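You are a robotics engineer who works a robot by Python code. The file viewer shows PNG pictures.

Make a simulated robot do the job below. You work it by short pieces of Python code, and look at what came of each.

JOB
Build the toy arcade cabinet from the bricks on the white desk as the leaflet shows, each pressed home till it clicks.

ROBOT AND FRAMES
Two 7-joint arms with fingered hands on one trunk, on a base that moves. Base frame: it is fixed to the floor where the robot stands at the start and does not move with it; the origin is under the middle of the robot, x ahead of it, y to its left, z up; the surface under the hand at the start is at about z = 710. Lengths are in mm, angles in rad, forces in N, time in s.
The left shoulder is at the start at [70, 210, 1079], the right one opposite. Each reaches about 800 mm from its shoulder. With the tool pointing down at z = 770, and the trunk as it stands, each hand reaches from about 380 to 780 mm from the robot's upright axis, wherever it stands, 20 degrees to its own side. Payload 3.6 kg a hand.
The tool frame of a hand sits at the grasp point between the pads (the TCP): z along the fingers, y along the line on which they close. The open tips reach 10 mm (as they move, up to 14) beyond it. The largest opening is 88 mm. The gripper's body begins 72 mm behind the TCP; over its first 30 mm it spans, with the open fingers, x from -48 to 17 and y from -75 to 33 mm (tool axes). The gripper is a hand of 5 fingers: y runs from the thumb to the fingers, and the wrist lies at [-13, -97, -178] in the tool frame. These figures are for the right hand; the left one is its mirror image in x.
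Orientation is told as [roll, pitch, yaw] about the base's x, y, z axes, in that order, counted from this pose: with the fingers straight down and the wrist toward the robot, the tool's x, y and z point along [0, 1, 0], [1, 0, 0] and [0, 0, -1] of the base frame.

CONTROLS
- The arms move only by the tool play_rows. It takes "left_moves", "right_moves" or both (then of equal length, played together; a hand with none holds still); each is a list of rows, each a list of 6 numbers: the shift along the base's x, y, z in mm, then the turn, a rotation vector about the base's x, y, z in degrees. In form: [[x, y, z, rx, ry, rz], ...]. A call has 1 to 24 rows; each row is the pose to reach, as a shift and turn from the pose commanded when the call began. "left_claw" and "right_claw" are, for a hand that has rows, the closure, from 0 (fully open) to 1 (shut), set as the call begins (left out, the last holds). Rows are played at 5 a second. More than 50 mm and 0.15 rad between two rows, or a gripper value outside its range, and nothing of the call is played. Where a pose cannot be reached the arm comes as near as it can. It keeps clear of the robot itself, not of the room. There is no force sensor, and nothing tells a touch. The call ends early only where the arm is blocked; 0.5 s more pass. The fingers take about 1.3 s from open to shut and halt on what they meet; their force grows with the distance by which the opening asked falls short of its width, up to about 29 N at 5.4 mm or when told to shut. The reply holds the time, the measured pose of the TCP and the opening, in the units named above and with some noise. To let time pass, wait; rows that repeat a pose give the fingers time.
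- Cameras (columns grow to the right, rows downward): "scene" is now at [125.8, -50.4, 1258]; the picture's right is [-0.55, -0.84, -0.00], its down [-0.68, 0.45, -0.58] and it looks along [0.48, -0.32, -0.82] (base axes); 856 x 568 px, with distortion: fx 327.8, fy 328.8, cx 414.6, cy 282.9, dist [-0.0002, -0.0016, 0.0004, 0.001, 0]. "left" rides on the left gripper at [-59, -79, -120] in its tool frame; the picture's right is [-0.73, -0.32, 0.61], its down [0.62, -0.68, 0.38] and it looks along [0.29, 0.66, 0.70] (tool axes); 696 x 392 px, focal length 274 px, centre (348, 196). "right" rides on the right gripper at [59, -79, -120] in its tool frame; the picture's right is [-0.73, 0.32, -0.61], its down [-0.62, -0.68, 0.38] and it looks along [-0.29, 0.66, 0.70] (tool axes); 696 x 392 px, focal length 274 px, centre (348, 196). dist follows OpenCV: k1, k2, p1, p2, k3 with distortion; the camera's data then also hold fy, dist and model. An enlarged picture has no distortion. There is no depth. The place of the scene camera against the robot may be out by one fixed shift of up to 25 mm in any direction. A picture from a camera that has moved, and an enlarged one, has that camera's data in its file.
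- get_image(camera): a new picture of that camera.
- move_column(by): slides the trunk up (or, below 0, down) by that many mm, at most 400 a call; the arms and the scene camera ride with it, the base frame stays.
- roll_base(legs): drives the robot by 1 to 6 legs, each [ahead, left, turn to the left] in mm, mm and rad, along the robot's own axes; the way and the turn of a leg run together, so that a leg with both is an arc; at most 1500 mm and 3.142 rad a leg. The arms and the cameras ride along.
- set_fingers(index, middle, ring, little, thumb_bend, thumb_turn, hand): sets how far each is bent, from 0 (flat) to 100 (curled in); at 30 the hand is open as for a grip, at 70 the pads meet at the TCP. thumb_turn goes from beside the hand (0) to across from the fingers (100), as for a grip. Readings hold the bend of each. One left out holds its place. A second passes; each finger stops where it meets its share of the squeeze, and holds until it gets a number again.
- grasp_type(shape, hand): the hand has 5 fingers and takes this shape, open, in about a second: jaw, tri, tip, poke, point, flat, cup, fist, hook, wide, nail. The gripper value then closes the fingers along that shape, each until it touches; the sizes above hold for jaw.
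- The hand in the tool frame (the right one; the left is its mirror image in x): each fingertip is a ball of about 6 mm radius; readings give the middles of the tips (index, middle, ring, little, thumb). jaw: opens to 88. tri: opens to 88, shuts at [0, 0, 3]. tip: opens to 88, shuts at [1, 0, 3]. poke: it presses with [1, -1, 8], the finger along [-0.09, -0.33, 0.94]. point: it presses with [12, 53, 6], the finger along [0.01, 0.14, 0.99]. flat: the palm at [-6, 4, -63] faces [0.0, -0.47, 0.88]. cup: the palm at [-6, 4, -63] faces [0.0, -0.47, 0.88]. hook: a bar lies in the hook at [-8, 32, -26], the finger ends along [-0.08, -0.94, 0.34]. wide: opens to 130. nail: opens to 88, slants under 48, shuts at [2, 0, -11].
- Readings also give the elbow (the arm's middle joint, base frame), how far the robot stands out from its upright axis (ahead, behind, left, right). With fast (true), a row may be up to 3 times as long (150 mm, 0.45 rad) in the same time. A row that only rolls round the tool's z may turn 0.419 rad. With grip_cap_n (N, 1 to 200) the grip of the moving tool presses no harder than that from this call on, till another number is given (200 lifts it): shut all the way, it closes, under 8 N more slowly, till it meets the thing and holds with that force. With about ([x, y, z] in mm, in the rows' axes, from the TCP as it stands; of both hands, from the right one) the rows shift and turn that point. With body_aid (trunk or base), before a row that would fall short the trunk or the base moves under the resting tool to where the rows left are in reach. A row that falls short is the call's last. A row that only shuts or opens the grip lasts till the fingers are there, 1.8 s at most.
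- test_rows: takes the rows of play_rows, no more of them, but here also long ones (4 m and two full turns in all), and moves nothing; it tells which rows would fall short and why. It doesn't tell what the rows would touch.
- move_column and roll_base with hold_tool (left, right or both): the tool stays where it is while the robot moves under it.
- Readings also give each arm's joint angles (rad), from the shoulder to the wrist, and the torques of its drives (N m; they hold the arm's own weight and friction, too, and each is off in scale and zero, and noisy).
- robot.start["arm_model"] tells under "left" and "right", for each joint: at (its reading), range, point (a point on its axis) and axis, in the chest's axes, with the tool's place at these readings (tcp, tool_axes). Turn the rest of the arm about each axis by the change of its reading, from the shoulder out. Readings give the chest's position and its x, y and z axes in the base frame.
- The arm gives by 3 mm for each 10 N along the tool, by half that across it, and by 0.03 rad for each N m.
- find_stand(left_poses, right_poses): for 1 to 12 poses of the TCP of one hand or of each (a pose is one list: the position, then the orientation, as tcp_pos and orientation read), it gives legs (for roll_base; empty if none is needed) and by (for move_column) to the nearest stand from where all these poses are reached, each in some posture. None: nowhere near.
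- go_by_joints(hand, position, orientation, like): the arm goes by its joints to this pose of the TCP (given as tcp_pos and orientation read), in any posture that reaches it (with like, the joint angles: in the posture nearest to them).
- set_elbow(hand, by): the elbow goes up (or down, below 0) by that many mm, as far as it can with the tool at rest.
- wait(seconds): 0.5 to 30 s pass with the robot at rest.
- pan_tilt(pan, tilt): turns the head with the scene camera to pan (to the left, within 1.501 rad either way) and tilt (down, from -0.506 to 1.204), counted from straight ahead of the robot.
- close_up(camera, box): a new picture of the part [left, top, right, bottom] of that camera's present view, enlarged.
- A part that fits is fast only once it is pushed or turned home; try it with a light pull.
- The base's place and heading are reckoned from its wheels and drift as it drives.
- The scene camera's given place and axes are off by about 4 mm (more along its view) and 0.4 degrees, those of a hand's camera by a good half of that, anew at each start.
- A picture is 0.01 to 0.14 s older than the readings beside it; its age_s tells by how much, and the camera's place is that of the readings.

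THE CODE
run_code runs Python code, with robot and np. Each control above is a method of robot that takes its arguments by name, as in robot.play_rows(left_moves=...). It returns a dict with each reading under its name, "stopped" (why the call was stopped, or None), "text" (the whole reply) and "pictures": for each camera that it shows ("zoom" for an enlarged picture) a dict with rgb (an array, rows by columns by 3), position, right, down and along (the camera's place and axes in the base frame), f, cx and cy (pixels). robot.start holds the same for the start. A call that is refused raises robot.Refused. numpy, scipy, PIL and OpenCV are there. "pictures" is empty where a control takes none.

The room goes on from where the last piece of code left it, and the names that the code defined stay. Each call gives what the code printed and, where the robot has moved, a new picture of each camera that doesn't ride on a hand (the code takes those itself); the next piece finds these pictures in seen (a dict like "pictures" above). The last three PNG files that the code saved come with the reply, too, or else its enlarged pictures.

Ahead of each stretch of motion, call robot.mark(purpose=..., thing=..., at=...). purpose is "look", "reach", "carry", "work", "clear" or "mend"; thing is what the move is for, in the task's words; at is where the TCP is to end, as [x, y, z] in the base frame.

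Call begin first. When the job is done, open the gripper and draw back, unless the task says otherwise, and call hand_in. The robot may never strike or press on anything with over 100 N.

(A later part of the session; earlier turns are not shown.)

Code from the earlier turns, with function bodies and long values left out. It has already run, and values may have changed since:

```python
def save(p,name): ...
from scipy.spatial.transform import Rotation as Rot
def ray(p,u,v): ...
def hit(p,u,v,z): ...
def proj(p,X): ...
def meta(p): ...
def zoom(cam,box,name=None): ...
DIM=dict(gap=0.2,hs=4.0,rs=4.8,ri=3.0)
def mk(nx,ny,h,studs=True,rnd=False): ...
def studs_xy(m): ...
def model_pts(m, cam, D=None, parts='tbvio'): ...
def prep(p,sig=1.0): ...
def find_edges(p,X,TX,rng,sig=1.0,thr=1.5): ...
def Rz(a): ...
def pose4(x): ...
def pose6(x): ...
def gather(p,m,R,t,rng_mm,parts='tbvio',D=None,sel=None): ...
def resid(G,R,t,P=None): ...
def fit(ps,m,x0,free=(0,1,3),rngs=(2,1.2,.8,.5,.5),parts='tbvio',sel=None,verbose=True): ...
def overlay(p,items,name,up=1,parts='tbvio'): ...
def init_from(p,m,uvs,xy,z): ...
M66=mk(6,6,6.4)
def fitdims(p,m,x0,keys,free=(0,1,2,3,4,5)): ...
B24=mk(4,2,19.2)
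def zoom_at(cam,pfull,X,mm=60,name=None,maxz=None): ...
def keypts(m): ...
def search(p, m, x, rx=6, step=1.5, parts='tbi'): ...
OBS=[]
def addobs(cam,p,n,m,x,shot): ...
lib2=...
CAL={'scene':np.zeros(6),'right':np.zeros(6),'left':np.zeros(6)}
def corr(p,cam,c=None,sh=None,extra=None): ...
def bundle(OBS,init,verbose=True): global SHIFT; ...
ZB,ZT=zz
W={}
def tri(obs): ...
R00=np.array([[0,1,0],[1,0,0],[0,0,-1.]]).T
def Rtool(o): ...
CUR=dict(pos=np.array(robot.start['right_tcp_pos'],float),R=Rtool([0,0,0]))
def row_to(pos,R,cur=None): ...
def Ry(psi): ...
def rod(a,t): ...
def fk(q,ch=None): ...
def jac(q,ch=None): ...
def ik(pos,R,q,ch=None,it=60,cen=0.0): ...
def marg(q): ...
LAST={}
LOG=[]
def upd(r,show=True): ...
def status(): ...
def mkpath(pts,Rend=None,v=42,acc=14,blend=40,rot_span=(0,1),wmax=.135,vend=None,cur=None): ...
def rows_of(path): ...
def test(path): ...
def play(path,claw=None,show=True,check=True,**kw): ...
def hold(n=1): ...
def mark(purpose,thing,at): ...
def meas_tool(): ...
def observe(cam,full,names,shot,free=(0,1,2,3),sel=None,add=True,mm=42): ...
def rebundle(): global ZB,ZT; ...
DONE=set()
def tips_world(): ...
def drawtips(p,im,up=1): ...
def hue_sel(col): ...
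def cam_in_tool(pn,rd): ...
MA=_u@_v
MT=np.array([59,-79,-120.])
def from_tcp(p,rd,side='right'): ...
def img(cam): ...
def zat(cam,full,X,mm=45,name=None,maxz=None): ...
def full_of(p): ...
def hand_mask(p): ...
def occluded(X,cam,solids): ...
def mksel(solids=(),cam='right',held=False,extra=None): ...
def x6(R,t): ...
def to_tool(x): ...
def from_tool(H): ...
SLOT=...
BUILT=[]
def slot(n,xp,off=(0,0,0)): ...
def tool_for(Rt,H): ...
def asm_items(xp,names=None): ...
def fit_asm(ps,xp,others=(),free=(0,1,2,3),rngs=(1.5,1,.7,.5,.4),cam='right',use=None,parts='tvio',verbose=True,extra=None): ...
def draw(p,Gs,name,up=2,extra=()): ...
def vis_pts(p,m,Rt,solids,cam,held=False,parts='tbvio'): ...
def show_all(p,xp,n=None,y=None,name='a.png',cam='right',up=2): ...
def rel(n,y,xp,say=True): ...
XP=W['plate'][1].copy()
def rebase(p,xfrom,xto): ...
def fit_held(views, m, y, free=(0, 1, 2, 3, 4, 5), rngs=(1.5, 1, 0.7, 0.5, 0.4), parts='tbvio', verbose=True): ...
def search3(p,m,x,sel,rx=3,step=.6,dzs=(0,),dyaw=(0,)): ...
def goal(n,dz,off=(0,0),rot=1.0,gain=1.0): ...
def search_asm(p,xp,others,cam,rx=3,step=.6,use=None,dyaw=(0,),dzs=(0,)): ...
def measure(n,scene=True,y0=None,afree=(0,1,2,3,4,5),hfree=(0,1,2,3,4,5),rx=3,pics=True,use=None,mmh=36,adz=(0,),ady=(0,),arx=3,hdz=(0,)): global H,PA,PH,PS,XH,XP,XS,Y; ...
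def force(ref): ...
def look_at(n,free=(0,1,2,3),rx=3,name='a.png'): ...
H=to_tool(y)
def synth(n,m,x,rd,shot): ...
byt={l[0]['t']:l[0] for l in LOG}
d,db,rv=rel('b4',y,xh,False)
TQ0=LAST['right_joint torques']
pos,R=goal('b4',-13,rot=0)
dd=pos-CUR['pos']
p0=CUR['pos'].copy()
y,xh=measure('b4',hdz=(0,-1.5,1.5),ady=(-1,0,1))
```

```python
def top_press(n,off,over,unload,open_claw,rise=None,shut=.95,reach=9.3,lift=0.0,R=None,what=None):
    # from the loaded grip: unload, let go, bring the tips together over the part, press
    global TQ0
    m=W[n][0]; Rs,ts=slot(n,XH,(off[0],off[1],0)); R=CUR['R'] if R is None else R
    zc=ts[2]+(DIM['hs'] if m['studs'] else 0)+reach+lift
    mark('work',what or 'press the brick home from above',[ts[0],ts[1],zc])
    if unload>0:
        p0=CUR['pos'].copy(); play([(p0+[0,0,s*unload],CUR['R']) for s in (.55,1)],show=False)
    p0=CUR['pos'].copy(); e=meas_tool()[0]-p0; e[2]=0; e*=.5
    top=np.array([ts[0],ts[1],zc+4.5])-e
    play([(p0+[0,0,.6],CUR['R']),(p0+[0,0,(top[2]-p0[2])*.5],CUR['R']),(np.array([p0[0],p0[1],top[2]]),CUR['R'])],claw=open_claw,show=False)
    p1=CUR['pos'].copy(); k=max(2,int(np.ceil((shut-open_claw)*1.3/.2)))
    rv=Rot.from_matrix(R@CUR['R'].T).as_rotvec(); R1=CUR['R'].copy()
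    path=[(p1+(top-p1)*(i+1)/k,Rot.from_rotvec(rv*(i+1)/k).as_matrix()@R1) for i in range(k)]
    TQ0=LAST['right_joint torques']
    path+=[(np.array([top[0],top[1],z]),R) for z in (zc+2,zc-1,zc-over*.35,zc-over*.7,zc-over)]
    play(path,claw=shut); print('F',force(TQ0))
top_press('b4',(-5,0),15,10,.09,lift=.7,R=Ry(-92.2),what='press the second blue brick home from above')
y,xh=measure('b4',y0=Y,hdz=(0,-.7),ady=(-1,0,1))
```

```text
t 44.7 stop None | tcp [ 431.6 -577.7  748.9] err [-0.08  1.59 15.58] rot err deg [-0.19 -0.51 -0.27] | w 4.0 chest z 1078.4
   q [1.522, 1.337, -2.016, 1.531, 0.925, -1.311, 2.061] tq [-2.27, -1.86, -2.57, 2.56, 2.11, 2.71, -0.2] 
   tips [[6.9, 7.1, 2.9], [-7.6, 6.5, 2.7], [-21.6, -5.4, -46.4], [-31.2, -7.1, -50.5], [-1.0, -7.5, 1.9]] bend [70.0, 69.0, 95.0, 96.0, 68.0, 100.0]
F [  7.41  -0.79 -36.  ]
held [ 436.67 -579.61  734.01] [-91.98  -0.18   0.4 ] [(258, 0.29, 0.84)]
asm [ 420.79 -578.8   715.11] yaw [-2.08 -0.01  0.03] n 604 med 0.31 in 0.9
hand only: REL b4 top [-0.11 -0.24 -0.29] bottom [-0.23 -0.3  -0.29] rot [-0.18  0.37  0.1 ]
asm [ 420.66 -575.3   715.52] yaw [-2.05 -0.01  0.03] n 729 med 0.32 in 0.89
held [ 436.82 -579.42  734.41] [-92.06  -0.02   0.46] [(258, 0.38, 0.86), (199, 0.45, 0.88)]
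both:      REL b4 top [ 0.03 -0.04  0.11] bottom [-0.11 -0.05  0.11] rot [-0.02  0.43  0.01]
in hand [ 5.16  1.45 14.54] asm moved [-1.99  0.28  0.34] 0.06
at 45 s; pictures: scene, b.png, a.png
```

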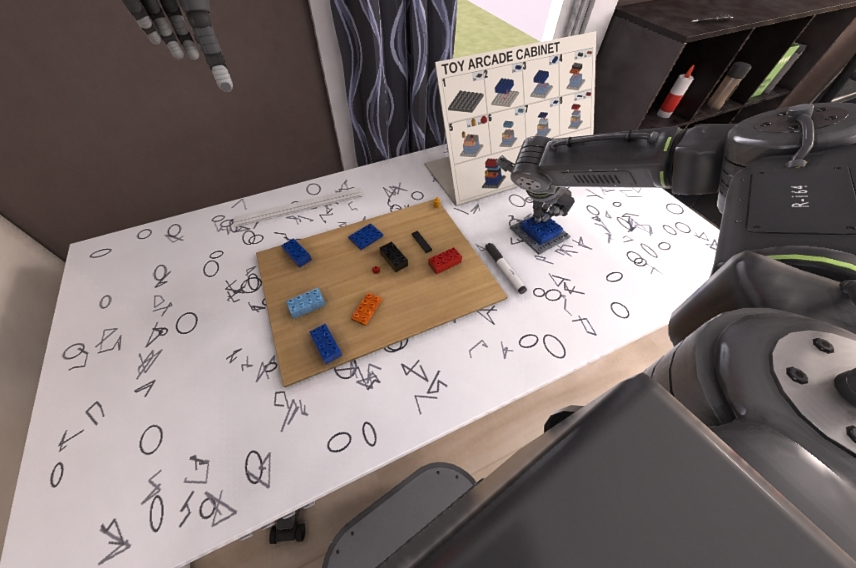

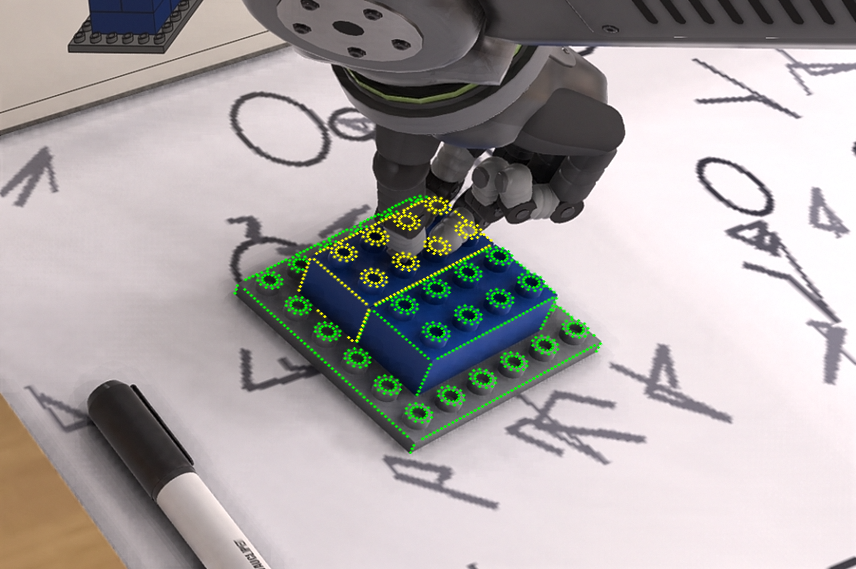

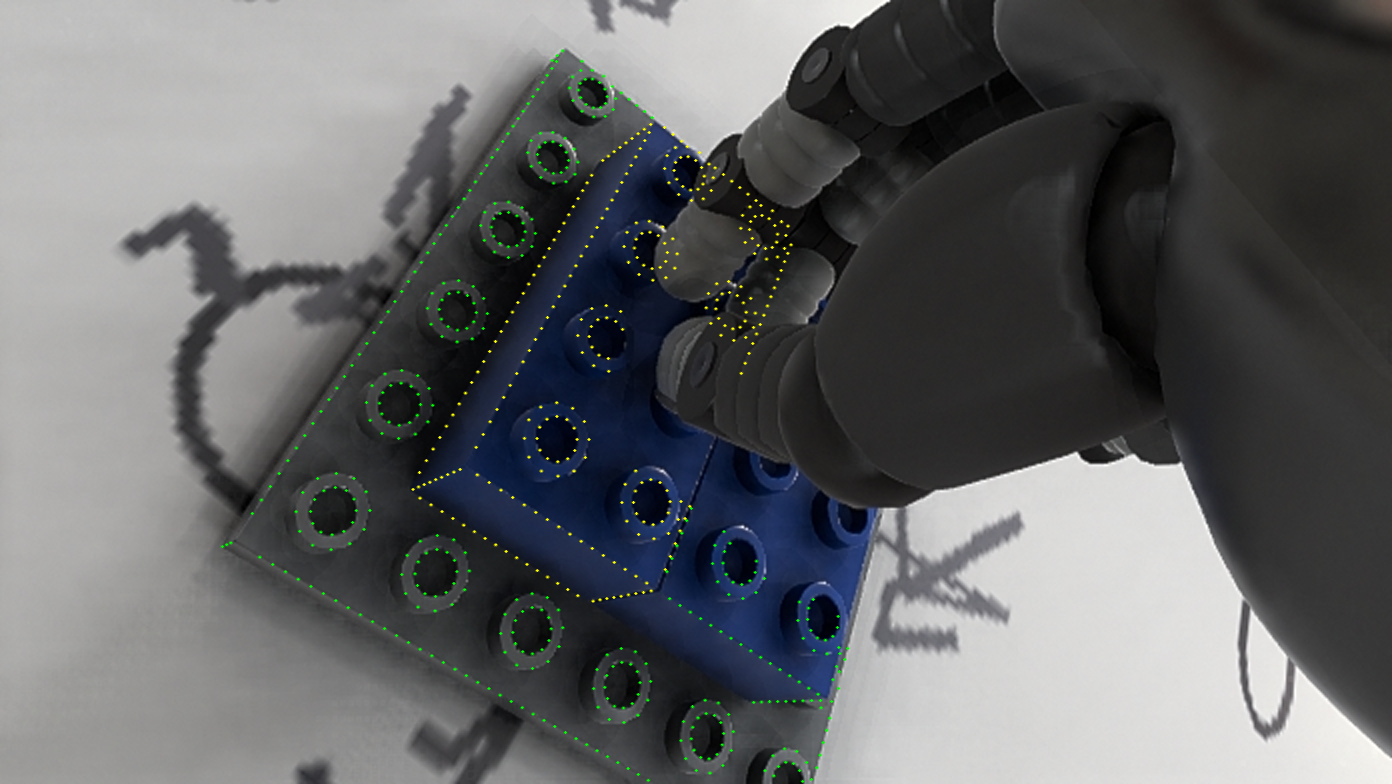

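```python
BUILT.append('b4'); DONE.add('b4')
exec(lib2.replace("S[s]/[.3,.3,.3,.001,.001,.001]","S[s]/[.55,.55,.55,.0015,.0015,.0015]").replace("CAL={'scene':np.zeros(6),'right':np.zeros(6),'left':np.zeros(6)}; SHIFT=np.zeros(3)",""))
byt={l[0]['t']:l[0] for l in LOG}
synth('plate2',M66,[421.68,-579.18,715.65,*np.radians([-2.15,-.18,.31])],byt[36.9],'r9')
synth('plate2',M66,[421.73,-578.71,714.52,*np.radians([-2.13,-.16,.33])],byt[37.4],'r10')
old=W['tile'][1].copy()
rebundle()
sh=W['tile'][1]-old; print('map shift',sh)
print('camera in tool',MT+MA@CAL['right'][:3])
```

```text
scene [-0.33 -0.25  0.57] [0.1  0.04 0.49]
right [-0.06  0.53  0.1 ] [ 0.03 -0.23  0.14]
left [ 0.25 -0.01 -3.32] [-0.03 -0.09 -0.3 ]
shift [10.57  2.16 -0.49] z board,table [717.16 709.03]
rms px [0.23, 0.18, 0.21, 0.2, 0.2, 0.19, 0.3, 0.14, 0.18, 0.26, 0.15, 0.16, 0.11, 0.18, 0.11, 0.34, 0.19, 0.25, 0.09, 0.17, 0.11, 0.21, 0.09, 0.11, 0.2, 0.14, 0.25, 0.38, 0.12, 0.34, 0.17, 0.03, 0.1, 0.23, 0.11, 0.22, 0.22, 0.09, 0.15]
{'l0': [0.03, -0.0, -0.13, -0.01, -0.02, -0.06], 'r0': [-0.96, 0.18, -0.31, 0.18, 0.2, -0.17], 'r1': [0.24, -1.02, -0.03, 0.0, 0.05, 0.0], 'r10': [0.13, -0.49, -0.4, -0.01, -0.06, 0.1], 'r2': [-0.74, 0.66, 0.5, -0.02, 0.13, -0.05], 'r3': [-0.05, -0.17, 0.24, 0.0, -0.01, 0.01], 'r4': [0.04, 0.3, 0.23, -0.02, 0.04, -0.08], 'r5': [0.45, 0.74, 0.39, -0.03, -0.19, -0.0], 'r6': [0.2, -0.62, -0.16, 0.04, 0.08, -0.01], 'r7': [0.22, -0.37, -0.74, -0.03, -0.09, 0.12], 'r8': [0.89, 0.55, 0.2, -0.03, -0.09, 0.03], 'r9': [-0.63, 0.16, 0.02, -0.02, -0.1, 0.08], 's0': [-0.01, -0.01, 0.01, 0.01, 0.0, 0.03]}
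b1 [658.71 -86.86 736.36] 9.67
b2 [429.51 -49.83 736.36] -0.96
black [ 532.73 -254.04  736.36] 0.51
bp [ 623.44 -235.82  723.56] -81.64
lb [527.59 -54.5  736.36] -94.78
orange [ 455.75 -145.93  723.56] -58.72
plate [ 421.18 -575.97  715.43] -3.74
plate2 [ 420.81 -577.24  715.43] -2.19
red [ 463.45 -337.97  736.36] -93.25
tile [ 540.12 -330.85  723.56] -4.11
map shift [-1.77 -1.05  0.4   0.    0.    0.  ]
camera in tool [  58.68  -79.31 -119.69]
at 45 s; pictures: none, as the robot has not moved
```

```python
def settle_asm(ady=(0,),arx=4):
    global XP
    Sc=img('scene'); top=max([0]+[SLOT[k][2] for k in BUILT]); ps=zat('scene',Sc,XP[:3]+[0,0,top*.5],48+top*.4)
    xs=search_asm(ps,XP,[],'scene',arx,dyaw=ady); xs,_=fit_asm(ps,xs,free=(0,1,3),cam='scene',rngs=(.8,.6,.5,.4)); print('asm shift',xs[:2]-XP[:2],np.degrees(xs[3]-XP[3]).round(2)); XP=xs; return ps
XP=np.array([420,-577,ZT+6.4,np.radians(-2.1),0,0])
def fetch(n,psi,dz,claw,unload,zup=792,dxy=(0,0),thing='',via=None,hover=0):
    x=W[n][1]; R=Ry(psi); g=np.array([x[0],x[1],x[2]+dz])+R@np.array([dxy[0],dxy[1],0])
    if unload>0:
        mark('clear','the cabinet',CUR['pos']+[0,0,unload+6])
        play([(CUR['pos']+[0,0,s*(unload+6)],CUR['R']) for s in (.3,.65,1)],show=False)
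    z0=max(zup,CUR['pos'][2]+25)
    path=mkpath([[CUR['pos'][0],CUR['pos'][1],z0]]+(via or [])+[[g[0],g[1],zup],g+[0,0,hover]],R,rot_span=(.04,.85),vend=7,v=46); print(len(path))
    mark('reach',thing,g); play(path,claw=claw); return g
g=fetch('b1',9.7,-5.0,.07,15,thing='third blue 2x4 brick')
y=look_at('b1'); ps=settle_asm(); show_all(ps,XP,name='b.png',cam='scene',up=1);
```

```text
21
t 50.7 stop None | tcp [659.1 -88.1 731.4] err [ 0.39 -1.24  0.04] rot err deg [ 0.12  0.31 -0.13] | w 80.0 chest z 1077.2
   q [1.518, 0.33, -2.077, 1.187, 1.066, -0.641, 1.117] tq [14.46, -0.3, 4.73, -0.41, -0.29, 0.43, 0.07] 
   tips [[6.7, 46.2, 2.8], [-7.6, 47.0, 2.9], [-21.6, -5.4, -46.4], [-31.2, -7.1, -50.5], [-0.1, -46.9, 0.9]] bend [32.0, 33.0, 95.0, 96.0, 35.0, 98.0]
held [658.11 -88.17 736.48] [9.69 0.   0.  ] [(208, 0.17, 0.97)]
in tool [ 0.11 -1.01 -5.08] rot [-0.29 -0.17 -0.13] vs map [-0.59 -1.31  0.12]
asm [ 416.25 -573.76  715.43] yaw [-2.1  0.   0. ] n 124 med 0.73 in 0.71
asm shift [-3.75  3.24] -0.0
at 51 s; pictures: scene, a.png, b.png
```

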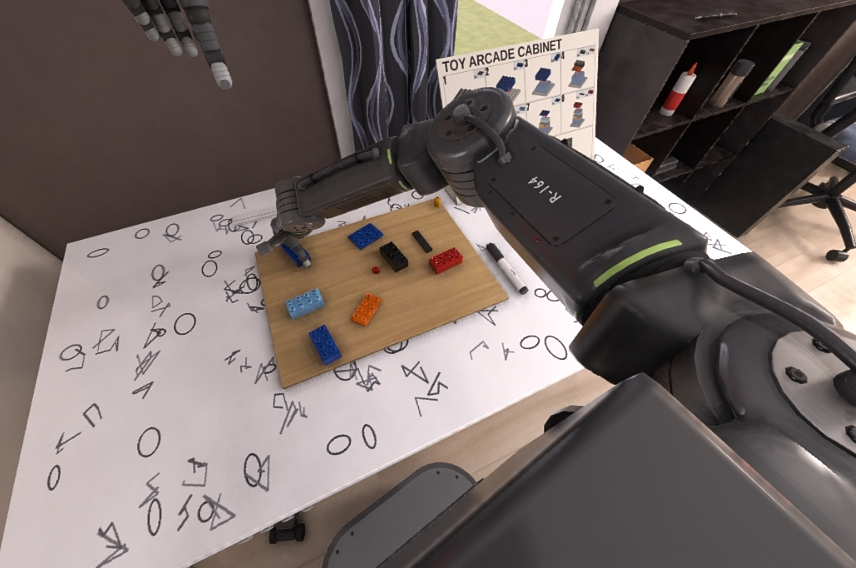

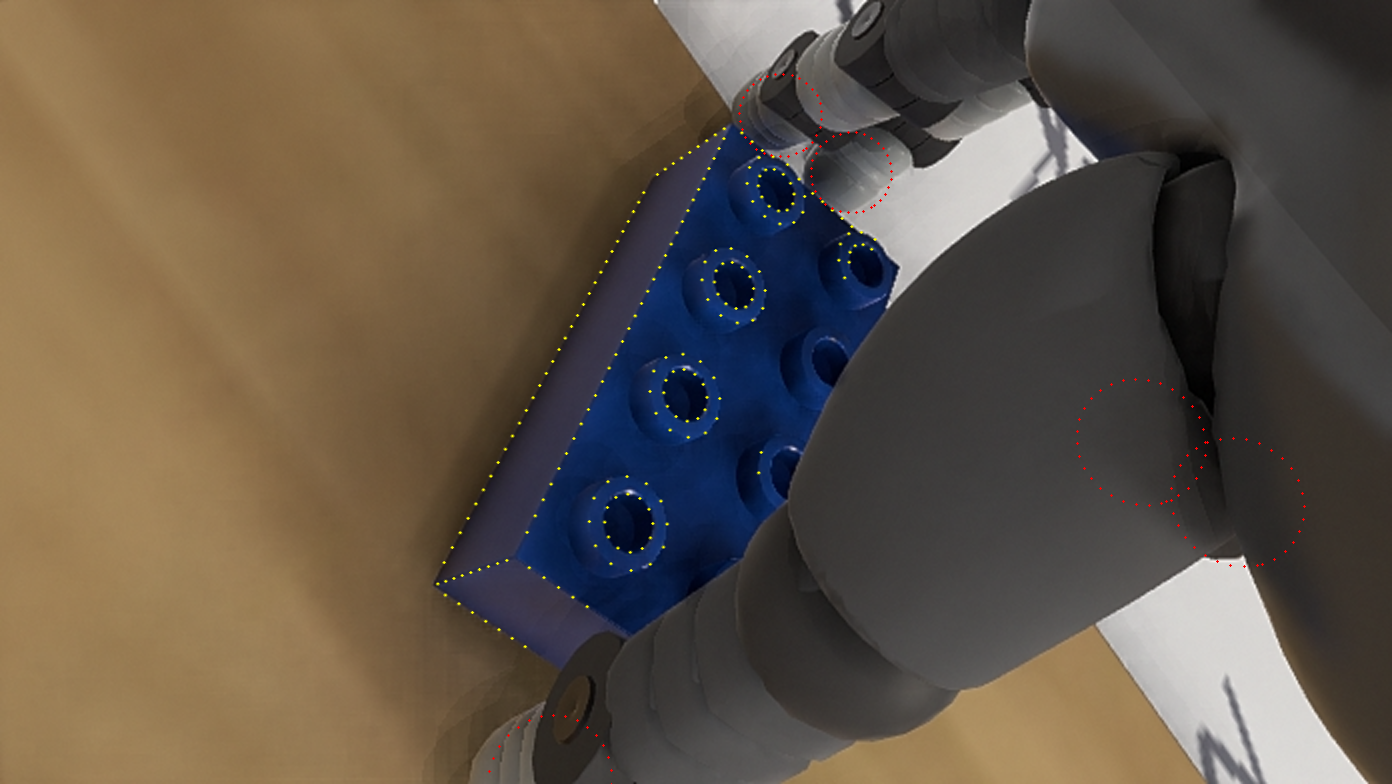

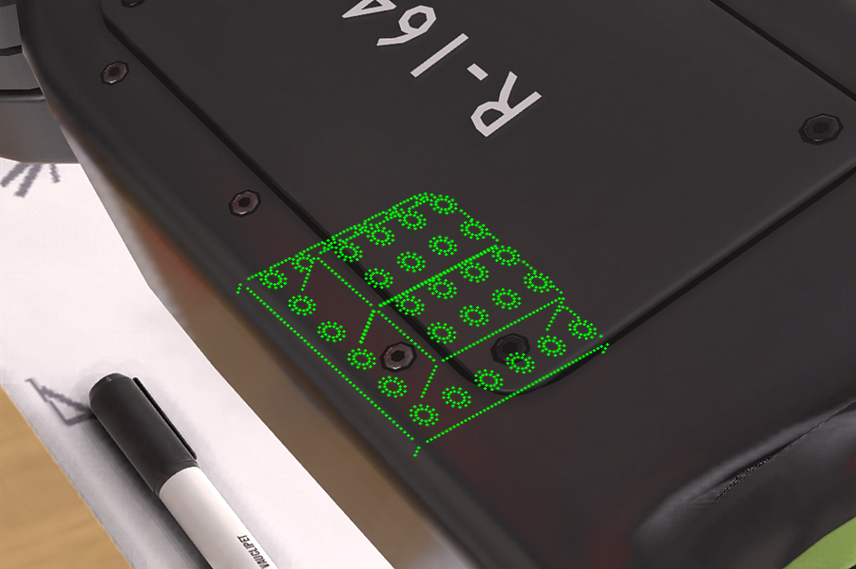

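```python
XP=np.array([420,-577,ZT+6.4,np.radians(-2.1),0,0])
def grab(n,**kw):
    global H
    play(hold(1),claw=1.0,**kw)
    y=look_at(n,free=(0,1,2,3,4,5) if not W[n][0]['rnd'] else (0,1,2),rx=4,name='c.png'); H=to_tool(y); return y
def carry(n,off,thing,zup=None,via=None,Rfix=None):
    pos,R=tool_for(slot(n,XP,off),H)
    if Rfix is not None: R=Rfix; pos=slot(n,XP,off)[1]-R@H[1]
    print(pos,np.degrees(Rot.from_matrix(R@R00.T).as_euler('xyz')))
    zup=zup or pos[2]+32
    path=mkpath([[CUR['pos'][0],CUR['pos'][1],max(782,zup-25)]]+(via or [])+[[pos[0],pos[1],zup],pos],R,rot_span=(.08,.8),vend=7,v=46); print(len(path))
    mark('carry',thing,pos-[off[0],off[1],off[2]]); play(path)
grab('b1')
carry('b1',(0,0,9),'third blue 2x4 brick')
y,xh=measure('b1',rx=4,ady=(-1,0,1))
```

```text
t 52.5 stop None | tcp [659.2 -88.4 731.4] err [ 0.49 -1.54  0.04] rot err deg [ 0.12  0.31 -0.19] | w 54.3 chest z 1077.2
   q [1.517, 0.33, -2.077, 1.185, 1.066, -0.641, 1.117] tq [14.48, -0.25, 4.49, -0.58, -0.29, 0.35, 0.05] 
   tips [[6.3, 35.3, 2.5], [-8.2, 34.7, 3.6], [-21.3, -5.8, -51.2], [-30.1, -7.0, -56.2], [0.2, -35.2, 2.4]] bend [44.0, 44.0, 98.0, 100.0, 49.0, 99.0]
held [659.31 -87.97 737.03] [ 8.86 -0.84 -0.45] [(200, 0.16, 0.97)]
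in tool [ 0.42  0.15 -5.63] rot [-0.6  -1.07  0.65] vs map [ 0.6  -1.11  0.67]
[ 419.2  -593.3   757.19] [ 1.08  0.59 -1.44]
18
t 56.6 stop None | tcp [ 421.1 -592.5  757.1] err [ 1.9   0.8  -0.09] rot err deg [ 0.12 -0.2   0.24] | w 49.5 chest z 1079.1
   q [1.765, 1.649, -2.213, 1.429, 1.899, -0.515, -0.398] tq [4.13, -2.54, 5.28, -0.09, 0.02, 0.72, 0.03] 
   tips [[6.3, 35.3, 2.5], [-8.2, 34.7, 3.6], [-20.5, -4.4, -54.8], [-31.3, -4.8, -59.2], [-1.4, -34.8, 2.9]] bend [44.0, 44.0, 100.0, 100.0, 49.0, 100.0]
held [ 421.24 -592.86  762.84] [-0.55  0.03  0.12] [(201, 0.21, 0.95)]
asm [ 420.   -576.7   715.67] yaw [-2.08  0.22  0.03] n 1053 med 0.31 in 0.93
hand only: REL b1 top [1.79 0.08 8.83] bottom [1.76 0.02 8.84] rot [-0.2   0.09  1.53]
asm [ 419.15 -577.1   715.91] yaw [-1.99  0.22  0.03] n 776 med 0.33 in 0.92
held [ 420.99 -592.73  763.17] [-0.66  0.05  0.3 ] [(201, 0.23, 0.94), (287, 0.41, 0.94)]
both:      REL b1 top [1.54 0.2  9.17] bottom [1.45 0.14 9.17] rot [-0.18  0.27  1.42]
in hand [-0.11 -0.15 -6.07] asm moved [-0.    0.3   0.24] 0.02
at 57 s; pictures: scene, c.png, b.png, a.png
```

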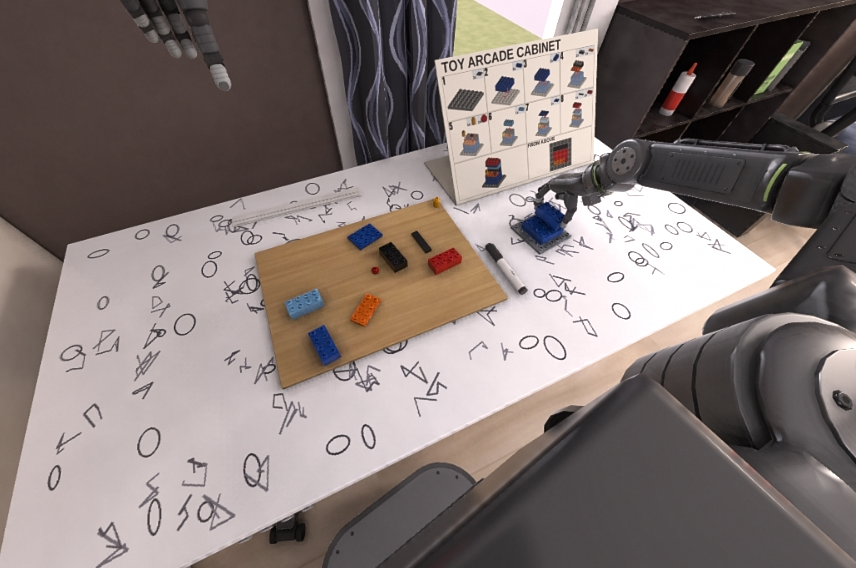

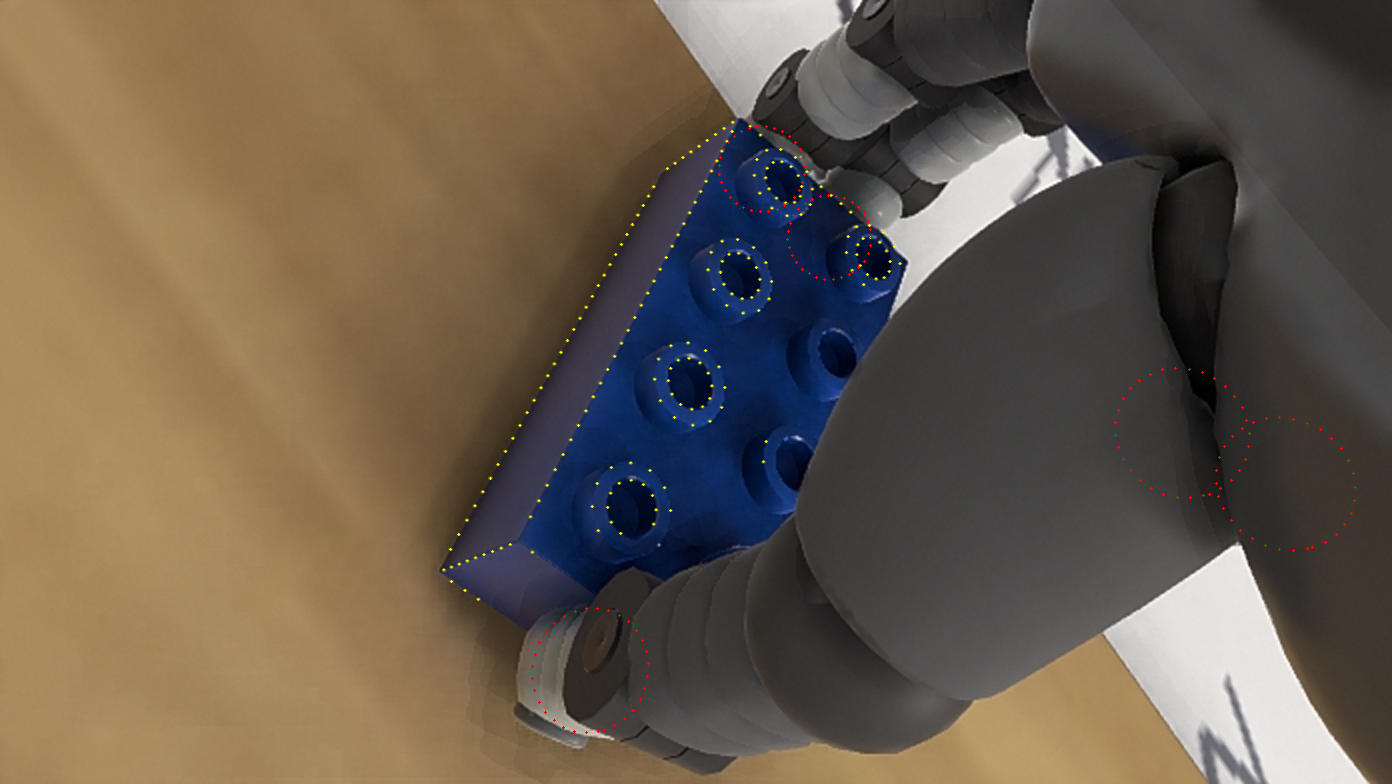

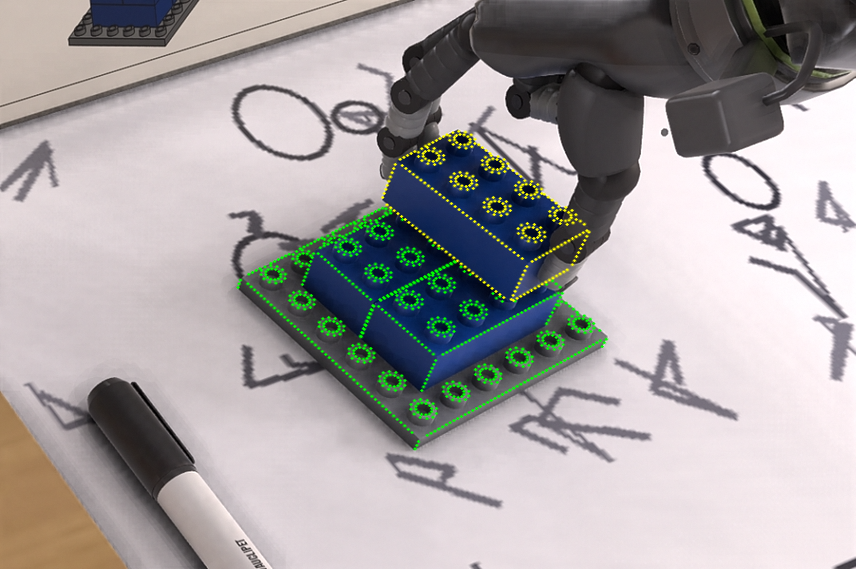

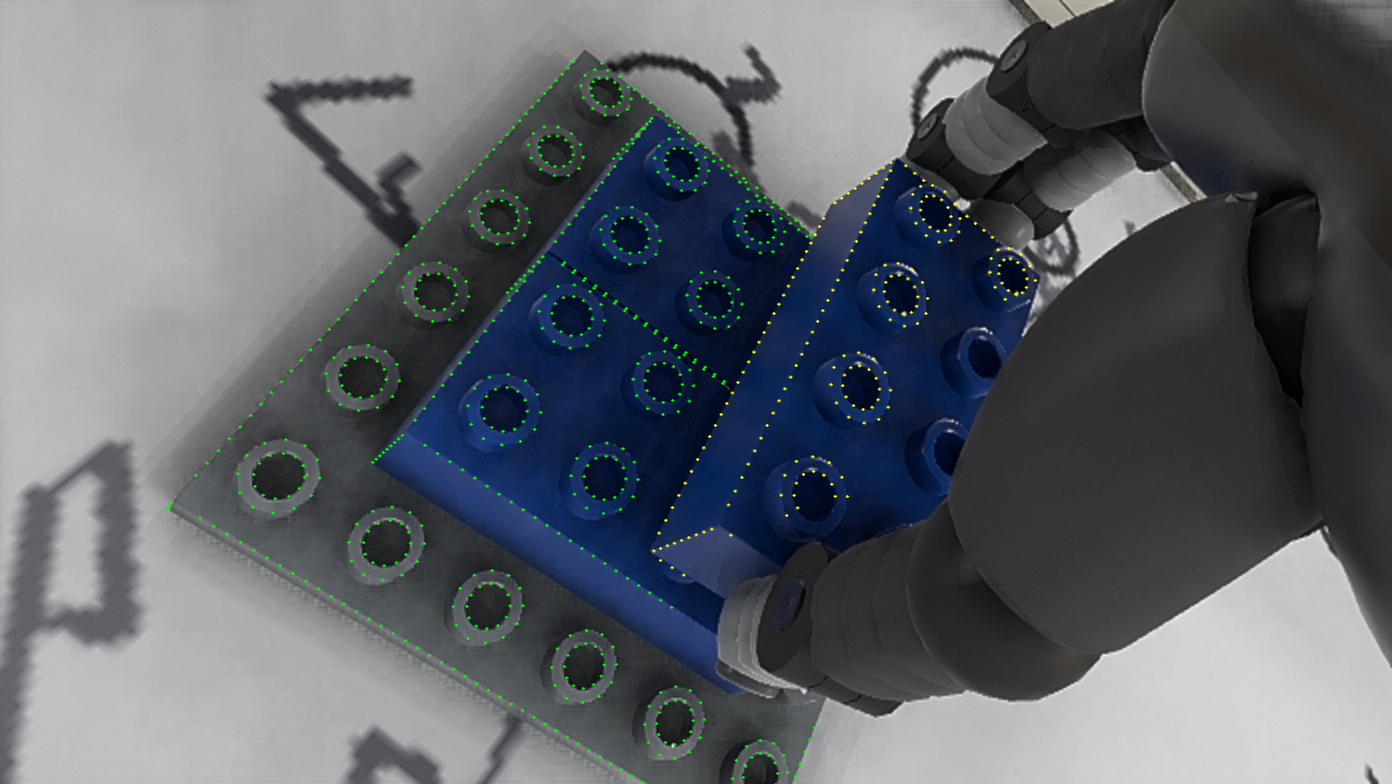

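```python
def align(n,dz=5.4,tol=1.0,tries=3,off=(0,0),**kw):
    global XP
    for k in range(tries):
        XP[:2]=XH[:2]; XP[3]=XH[3]
        d,db,rv=rel(n,Y,XH,False)
        pos,R=goal(n,dz,off,rot=1.0 if (k==0 or abs(rv).max()>.8) else 0); dd=pos-CUR['pos']; print('move',dd)
        play([(CUR['pos']+dd*[.7,.7,.5],R),(pos,R)] if np.linalg.norm(dd)>4 else [(pos,R)],show=False)
        measure(n,pics=False,**kw); d,db,rv=rel(n,Y,XH,False)
        if np.linalg.norm(db[:2]-off)<tol and (W[n][0]['rnd'] or abs(rv[2])<1.0): return True
    return False
def press(n,over,thing,**kw):
    global TQ0
    TQ0=LAST['right_joint torques']
    pos,R=goal(n,-over,rot=0); mark('work','press '+thing+' home',goal(n,0)[0])
    dd=pos-CUR['pos']; p0=CUR['pos'].copy(); print(dd)
    zs=[-.4,-2.4,-5.2]; zs=[z for z in zs if z>dd[2]+1.5]; k=int(np.ceil((zs[-1]-dd[2])/5)); zs+=list(np.linspace(zs[-1],dd[2],k+1)[1:])
    play([(p0+[dd[0],dd[1],z],R) for z in zs]); print('F',force(TQ0))
    return measure(n,hdz=(0,-1.5,1.5),ady=(-1,0,1),**kw)
if align('b1'): press('b1',15,'third blue brick')
```

```text
move [-1.52 -0.12 -3.76]
held [ 419.58 -592.22  758.41] [-2.17 -0.03  0.21] [(202, 0.21, 0.94)]
asm [ 420.18 -576.75  715.62] yaw [-2.09  0.16  0.06] n 1007 med 0.32 in 0.92
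hand only: REL b1 top [-0.08  0.64  4.43] bottom [-0.13  0.58  4.43] rot [-0.19  0.15 -0.08]
asm [ 419.14 -577.18  715.93] yaw [-2.04  0.16  0.06] n 756 med 0.32 in 0.91
held [ 419.25 -592.03  758.9 ] [-2.3  -0.04  0.45] [(201, 0.23, 0.93), (290, 0.4, 0.9)]
both:      REL b1 top [-0.42  0.82  4.92] bottom [-0.55  0.75  4.92] rot [-0.22  0.39 -0.21]
in hand [-0.01 -0.2  -6.2 ] asm moved [ 0.18 -0.05  0.2 ] -0.01
[  0.5   -0.71 -19.92]
t 59.2 stop None | tcp [ 419.4 -593.9  744.8] err [ 1.22  0.23 11.29] rot err deg [-0.14 -0.55  0.05] | w 48.1 chest z 1079.8
   q [1.728, 1.614, -2.251, 1.398, 1.977, -0.436, -0.428] tq [-2.7, -1.39, -2.8, 0.28, -0.49, -1.34, -0.18] 
   tips [[6.7, 33.2, 2.4], [-7.1, 32.5, 2.3], [-20.8, -3.4, -54.3], [-31.3, -4.8, -59.2], [0.6, -36.1, 1.9]] bend [45.0, 46.0, 100.0, 100.0, 52.0, 99.0]
F [  1.59  -0.83 -22.23]
held [ 418.15 -593.65  753.53] [-2.6  -0.13 -0.21] [(167, 0.26, 0.93)]
asm [ 418.56 -577.21  715.58] yaw [-2.63  0.25  0.04] n 966 med 0.31 in 0.93
hand only: REL b1 top [ 0.3  -0.27 -0.38] bottom [ 0.39 -0.4  -0.38] rot [-0.37 -0.27  0.03]
asm [ 419.01 -576.39  716.13] yaw [-2.44  0.25  0.04] n 745 med 0.32 in 0.88
held [ 417.83 -593.47  753.96] [-2.75 -0.09  0.1 ] [(182, 0.32, 0.93), (254, 0.35, 0.9)]
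both:      REL b1 top [-0.02 -0.11  0.04] bottom [-0.04 -0.22  0.04] rot [-0.34  0.05 -0.12]
in hand [ 0.54 -1.55 -9.15] asm moved [-1.43 -0.51  0.16] -0.55
at 59 s; pictures: scene, b.png, a.png
```

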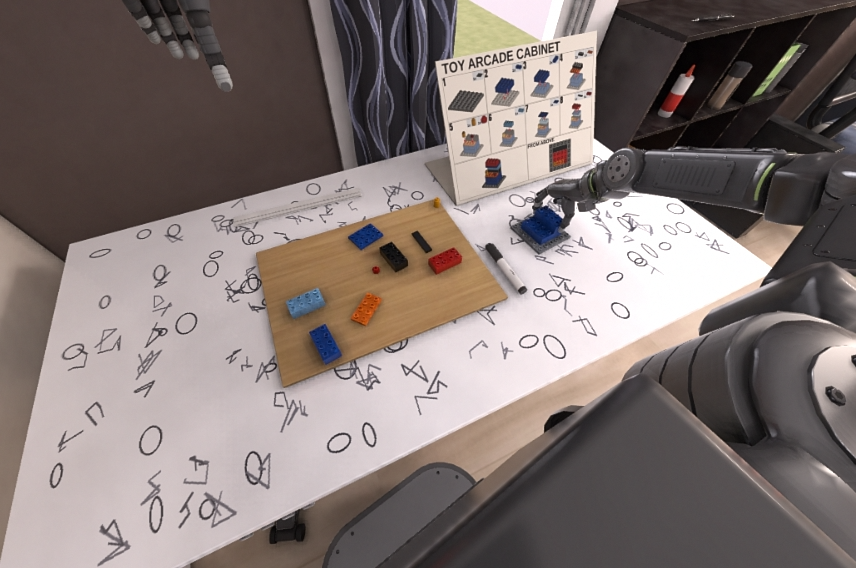

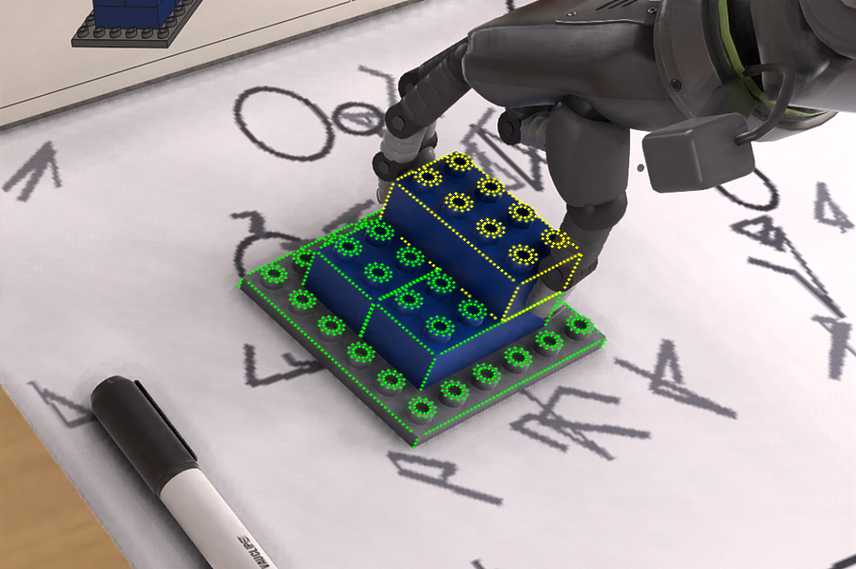

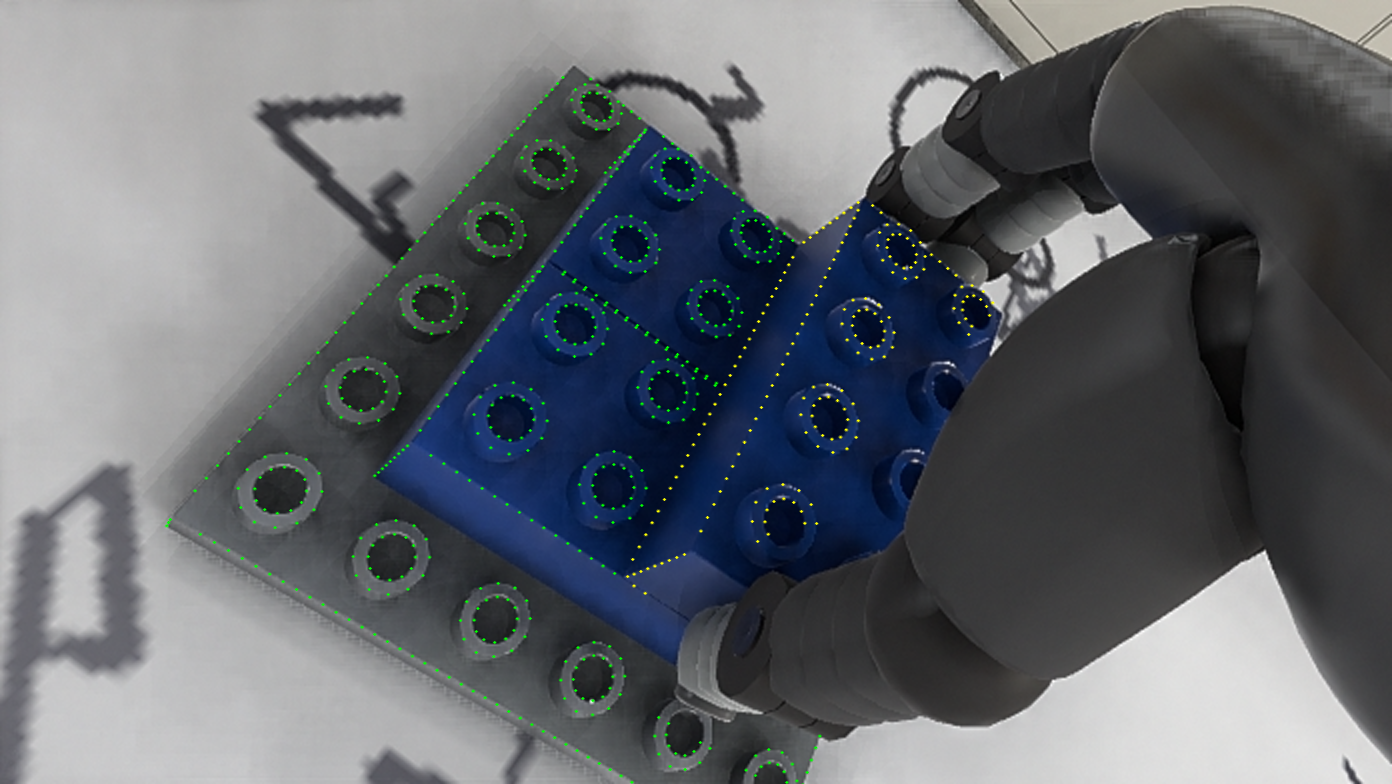

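```python
XP[:2]=XH[:2]; XP[3]=XH[3]
p0=CUR['pos'].copy(); R=CUR['R']
mark('work','light pull on the third blue brick',p0+[0,0,16])
play([(p0+[0,0,s],R) for s in (6,11,14,16)])
y,xh=measure('b1',hdz=(0,-1.5,1.5),ady=(-1,0,1),adz=(0,1.5,3,4.5))
```

```text
t 60.3 stop None | tcp [ 419.  -594.4  747.7] err [ 0.82 -0.27 -1.81] rot err deg [-0.05  0.13  0.05] | w 48.2 chest z 1079.5
   q [1.731, 1.641, -2.217, 1.426, 1.904, -0.471, -0.374] tq [4.94, -1.87, 5.49, 0.05, 0.0, 0.56, 0.08] 
   tips [[6.7, 33.2, 2.4], [-8.3, 33.4, 3.5], [-20.8, -3.4, -54.3], [-31.3, -4.8, -59.2], [0.6, -36.1, 1.9]] bend [45.0, 45.0, 100.0, 100.0, 52.0, 99.0]
held [ 418.25 -594.25  754.93] [-3.11  0.41  0.68] [(192, 0.26, 0.93)]
asm [ 418.11 -577.35  717.27] yaw [-3.18  0.83  0.94] n 984 med 0.31 in 0.93
hand only: REL b1 top [ 0.43 -0.36 -0.51] bottom [ 0.52 -0.49 -0.51] rot [-0.4  -0.29  0.07]
asm [ 417.83 -577.35  718.16] yaw [-3.16  0.83  0.94] n 739 med 0.37 in 0.92
held [ 417.82 -593.99  755.51] [-3.28  0.47  1.  ] [(190, 0.31, 0.94), (261, 0.4, 0.88)]
both:      REL b1 top [-0.03 -0.12  0.07] bottom [-0.04 -0.24  0.07] rot [-0.35  0.04 -0.1 ]
in hand [ 0.51 -1.26 -7.79] asm moved [-0.45 -0.13  1.85] -0.56
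at 60 s; pictures: scene, b.png, a.png
```

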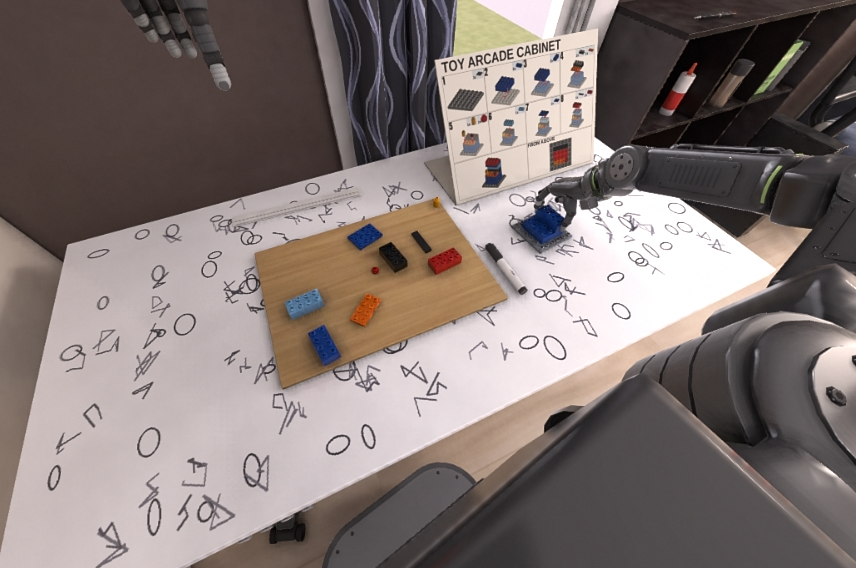

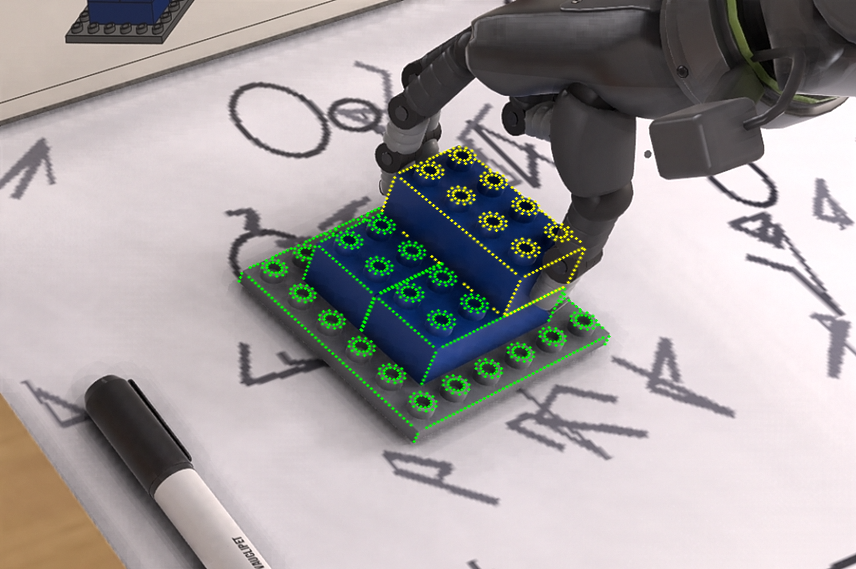

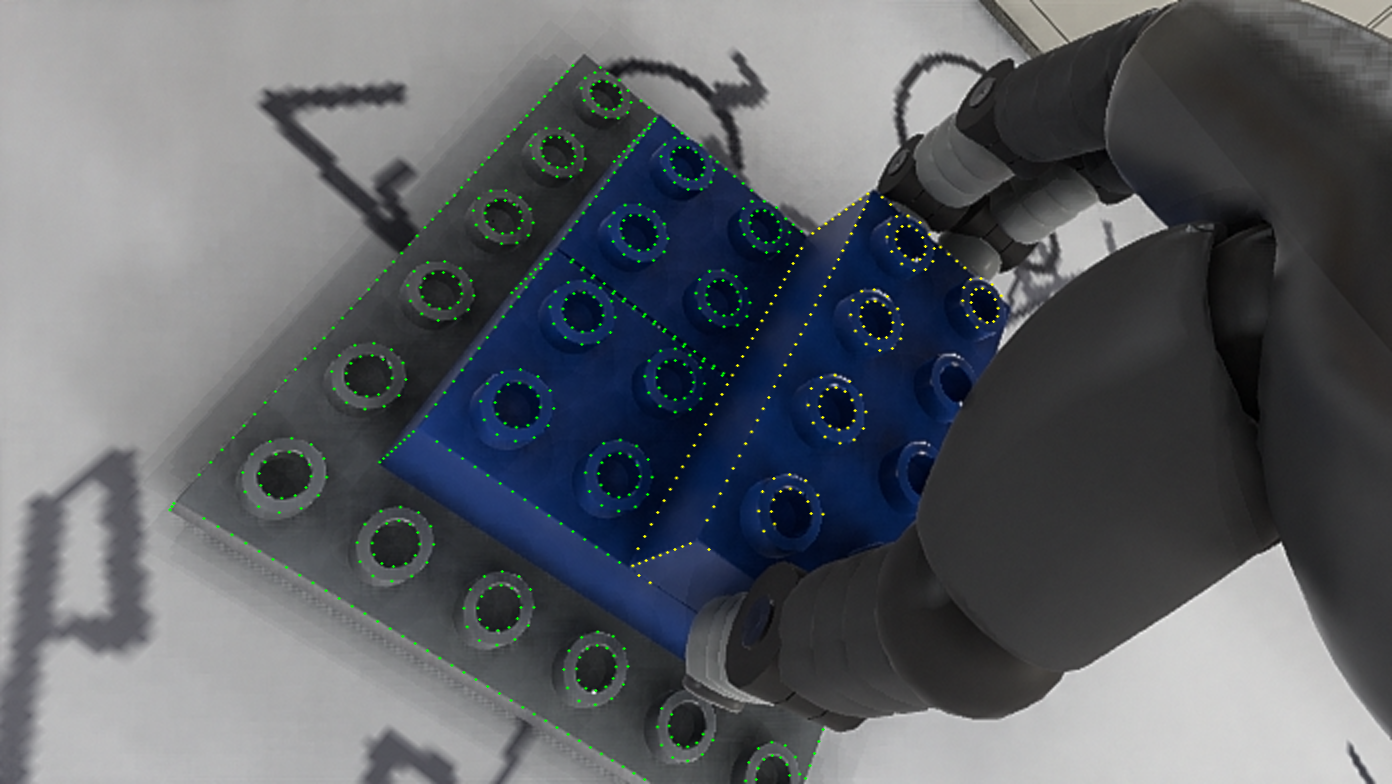

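```python
BUILT.append('b1'); DONE.add('b1')
play([(CUR['pos']+[0,0,-3.5],CUR['R'])],show=False)
def fetch(n,psi,dz,claw,unload=0,zup=792,dxy=(0,0),thing='',via=None,hover=0,release=None,zclear=None):
    x=W[n][1]; R=Ry(psi); g=np.array([x[0],x[1],x[2]+dz])+R@np.array([dxy[0],dxy[1],0])
    if unload>0:
        mark('clear','the cabinet',CUR['pos']+[0,0,unload+6])
        play([(CUR['pos']+[0,0,s*(unload+6)],CUR['R']) for s in (.3,.65,1)],show=False)
    if release is not None:
        mark('clear','the cabinet',CUR['pos']); play(hold(1),claw=release,show=False)
    z0=zclear or max(zup,CUR['pos'][2]+25)
    path=mkpath([[CUR['pos'][0],CUR['pos'][1],z0]]+(via or [])+[[g[0],g[1],zup],g+[0,0,hover]],R,rot_span=(.07,.85),vend=7,v=46,blend=30); print(len(path))
    mark('reach',thing,g); play(path,claw=claw); return g
g=fetch('b2',-1,-5.0,.07,thing='fourth blue 2x4 brick',release=.07,zclear=808)
y=look_at('b2')
```

```text
19
t 66.8 stop None | tcp [429.1 -50.2 731.6] err [-0.41 -0.37  0.24] rot err deg [ 0.    0.06 -0.03] | w 78.0 chest z 1079.0
   q [1.614, 0.372, -2.232, 2.117, 0.585, -1.281, 2.129] tq [10.83, -0.2, 4.24, 0.68, -0.43, -0.22, 0.08] 
   tips [[7.2, 46.7, 3.1], [-7.9, 46.9, 3.0], [-20.8, -6.2, -46.5], [-30.0, -6.9, -52.2], [0.7, -47.4, 2.1]] bend [33.0, 33.0, 95.0, 96.0, 35.0, 98.0]
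held [428.68 -50.81 737.25] [-0.82  0.    0.  ] [(201, 0.2, 0.97)]
in tool [-0.62 -0.42 -5.65] rot [-0.06 -0.   -0.21] vs map [-0.84 -0.97  0.88]
at 67 s; pictures: scene, a.png
```

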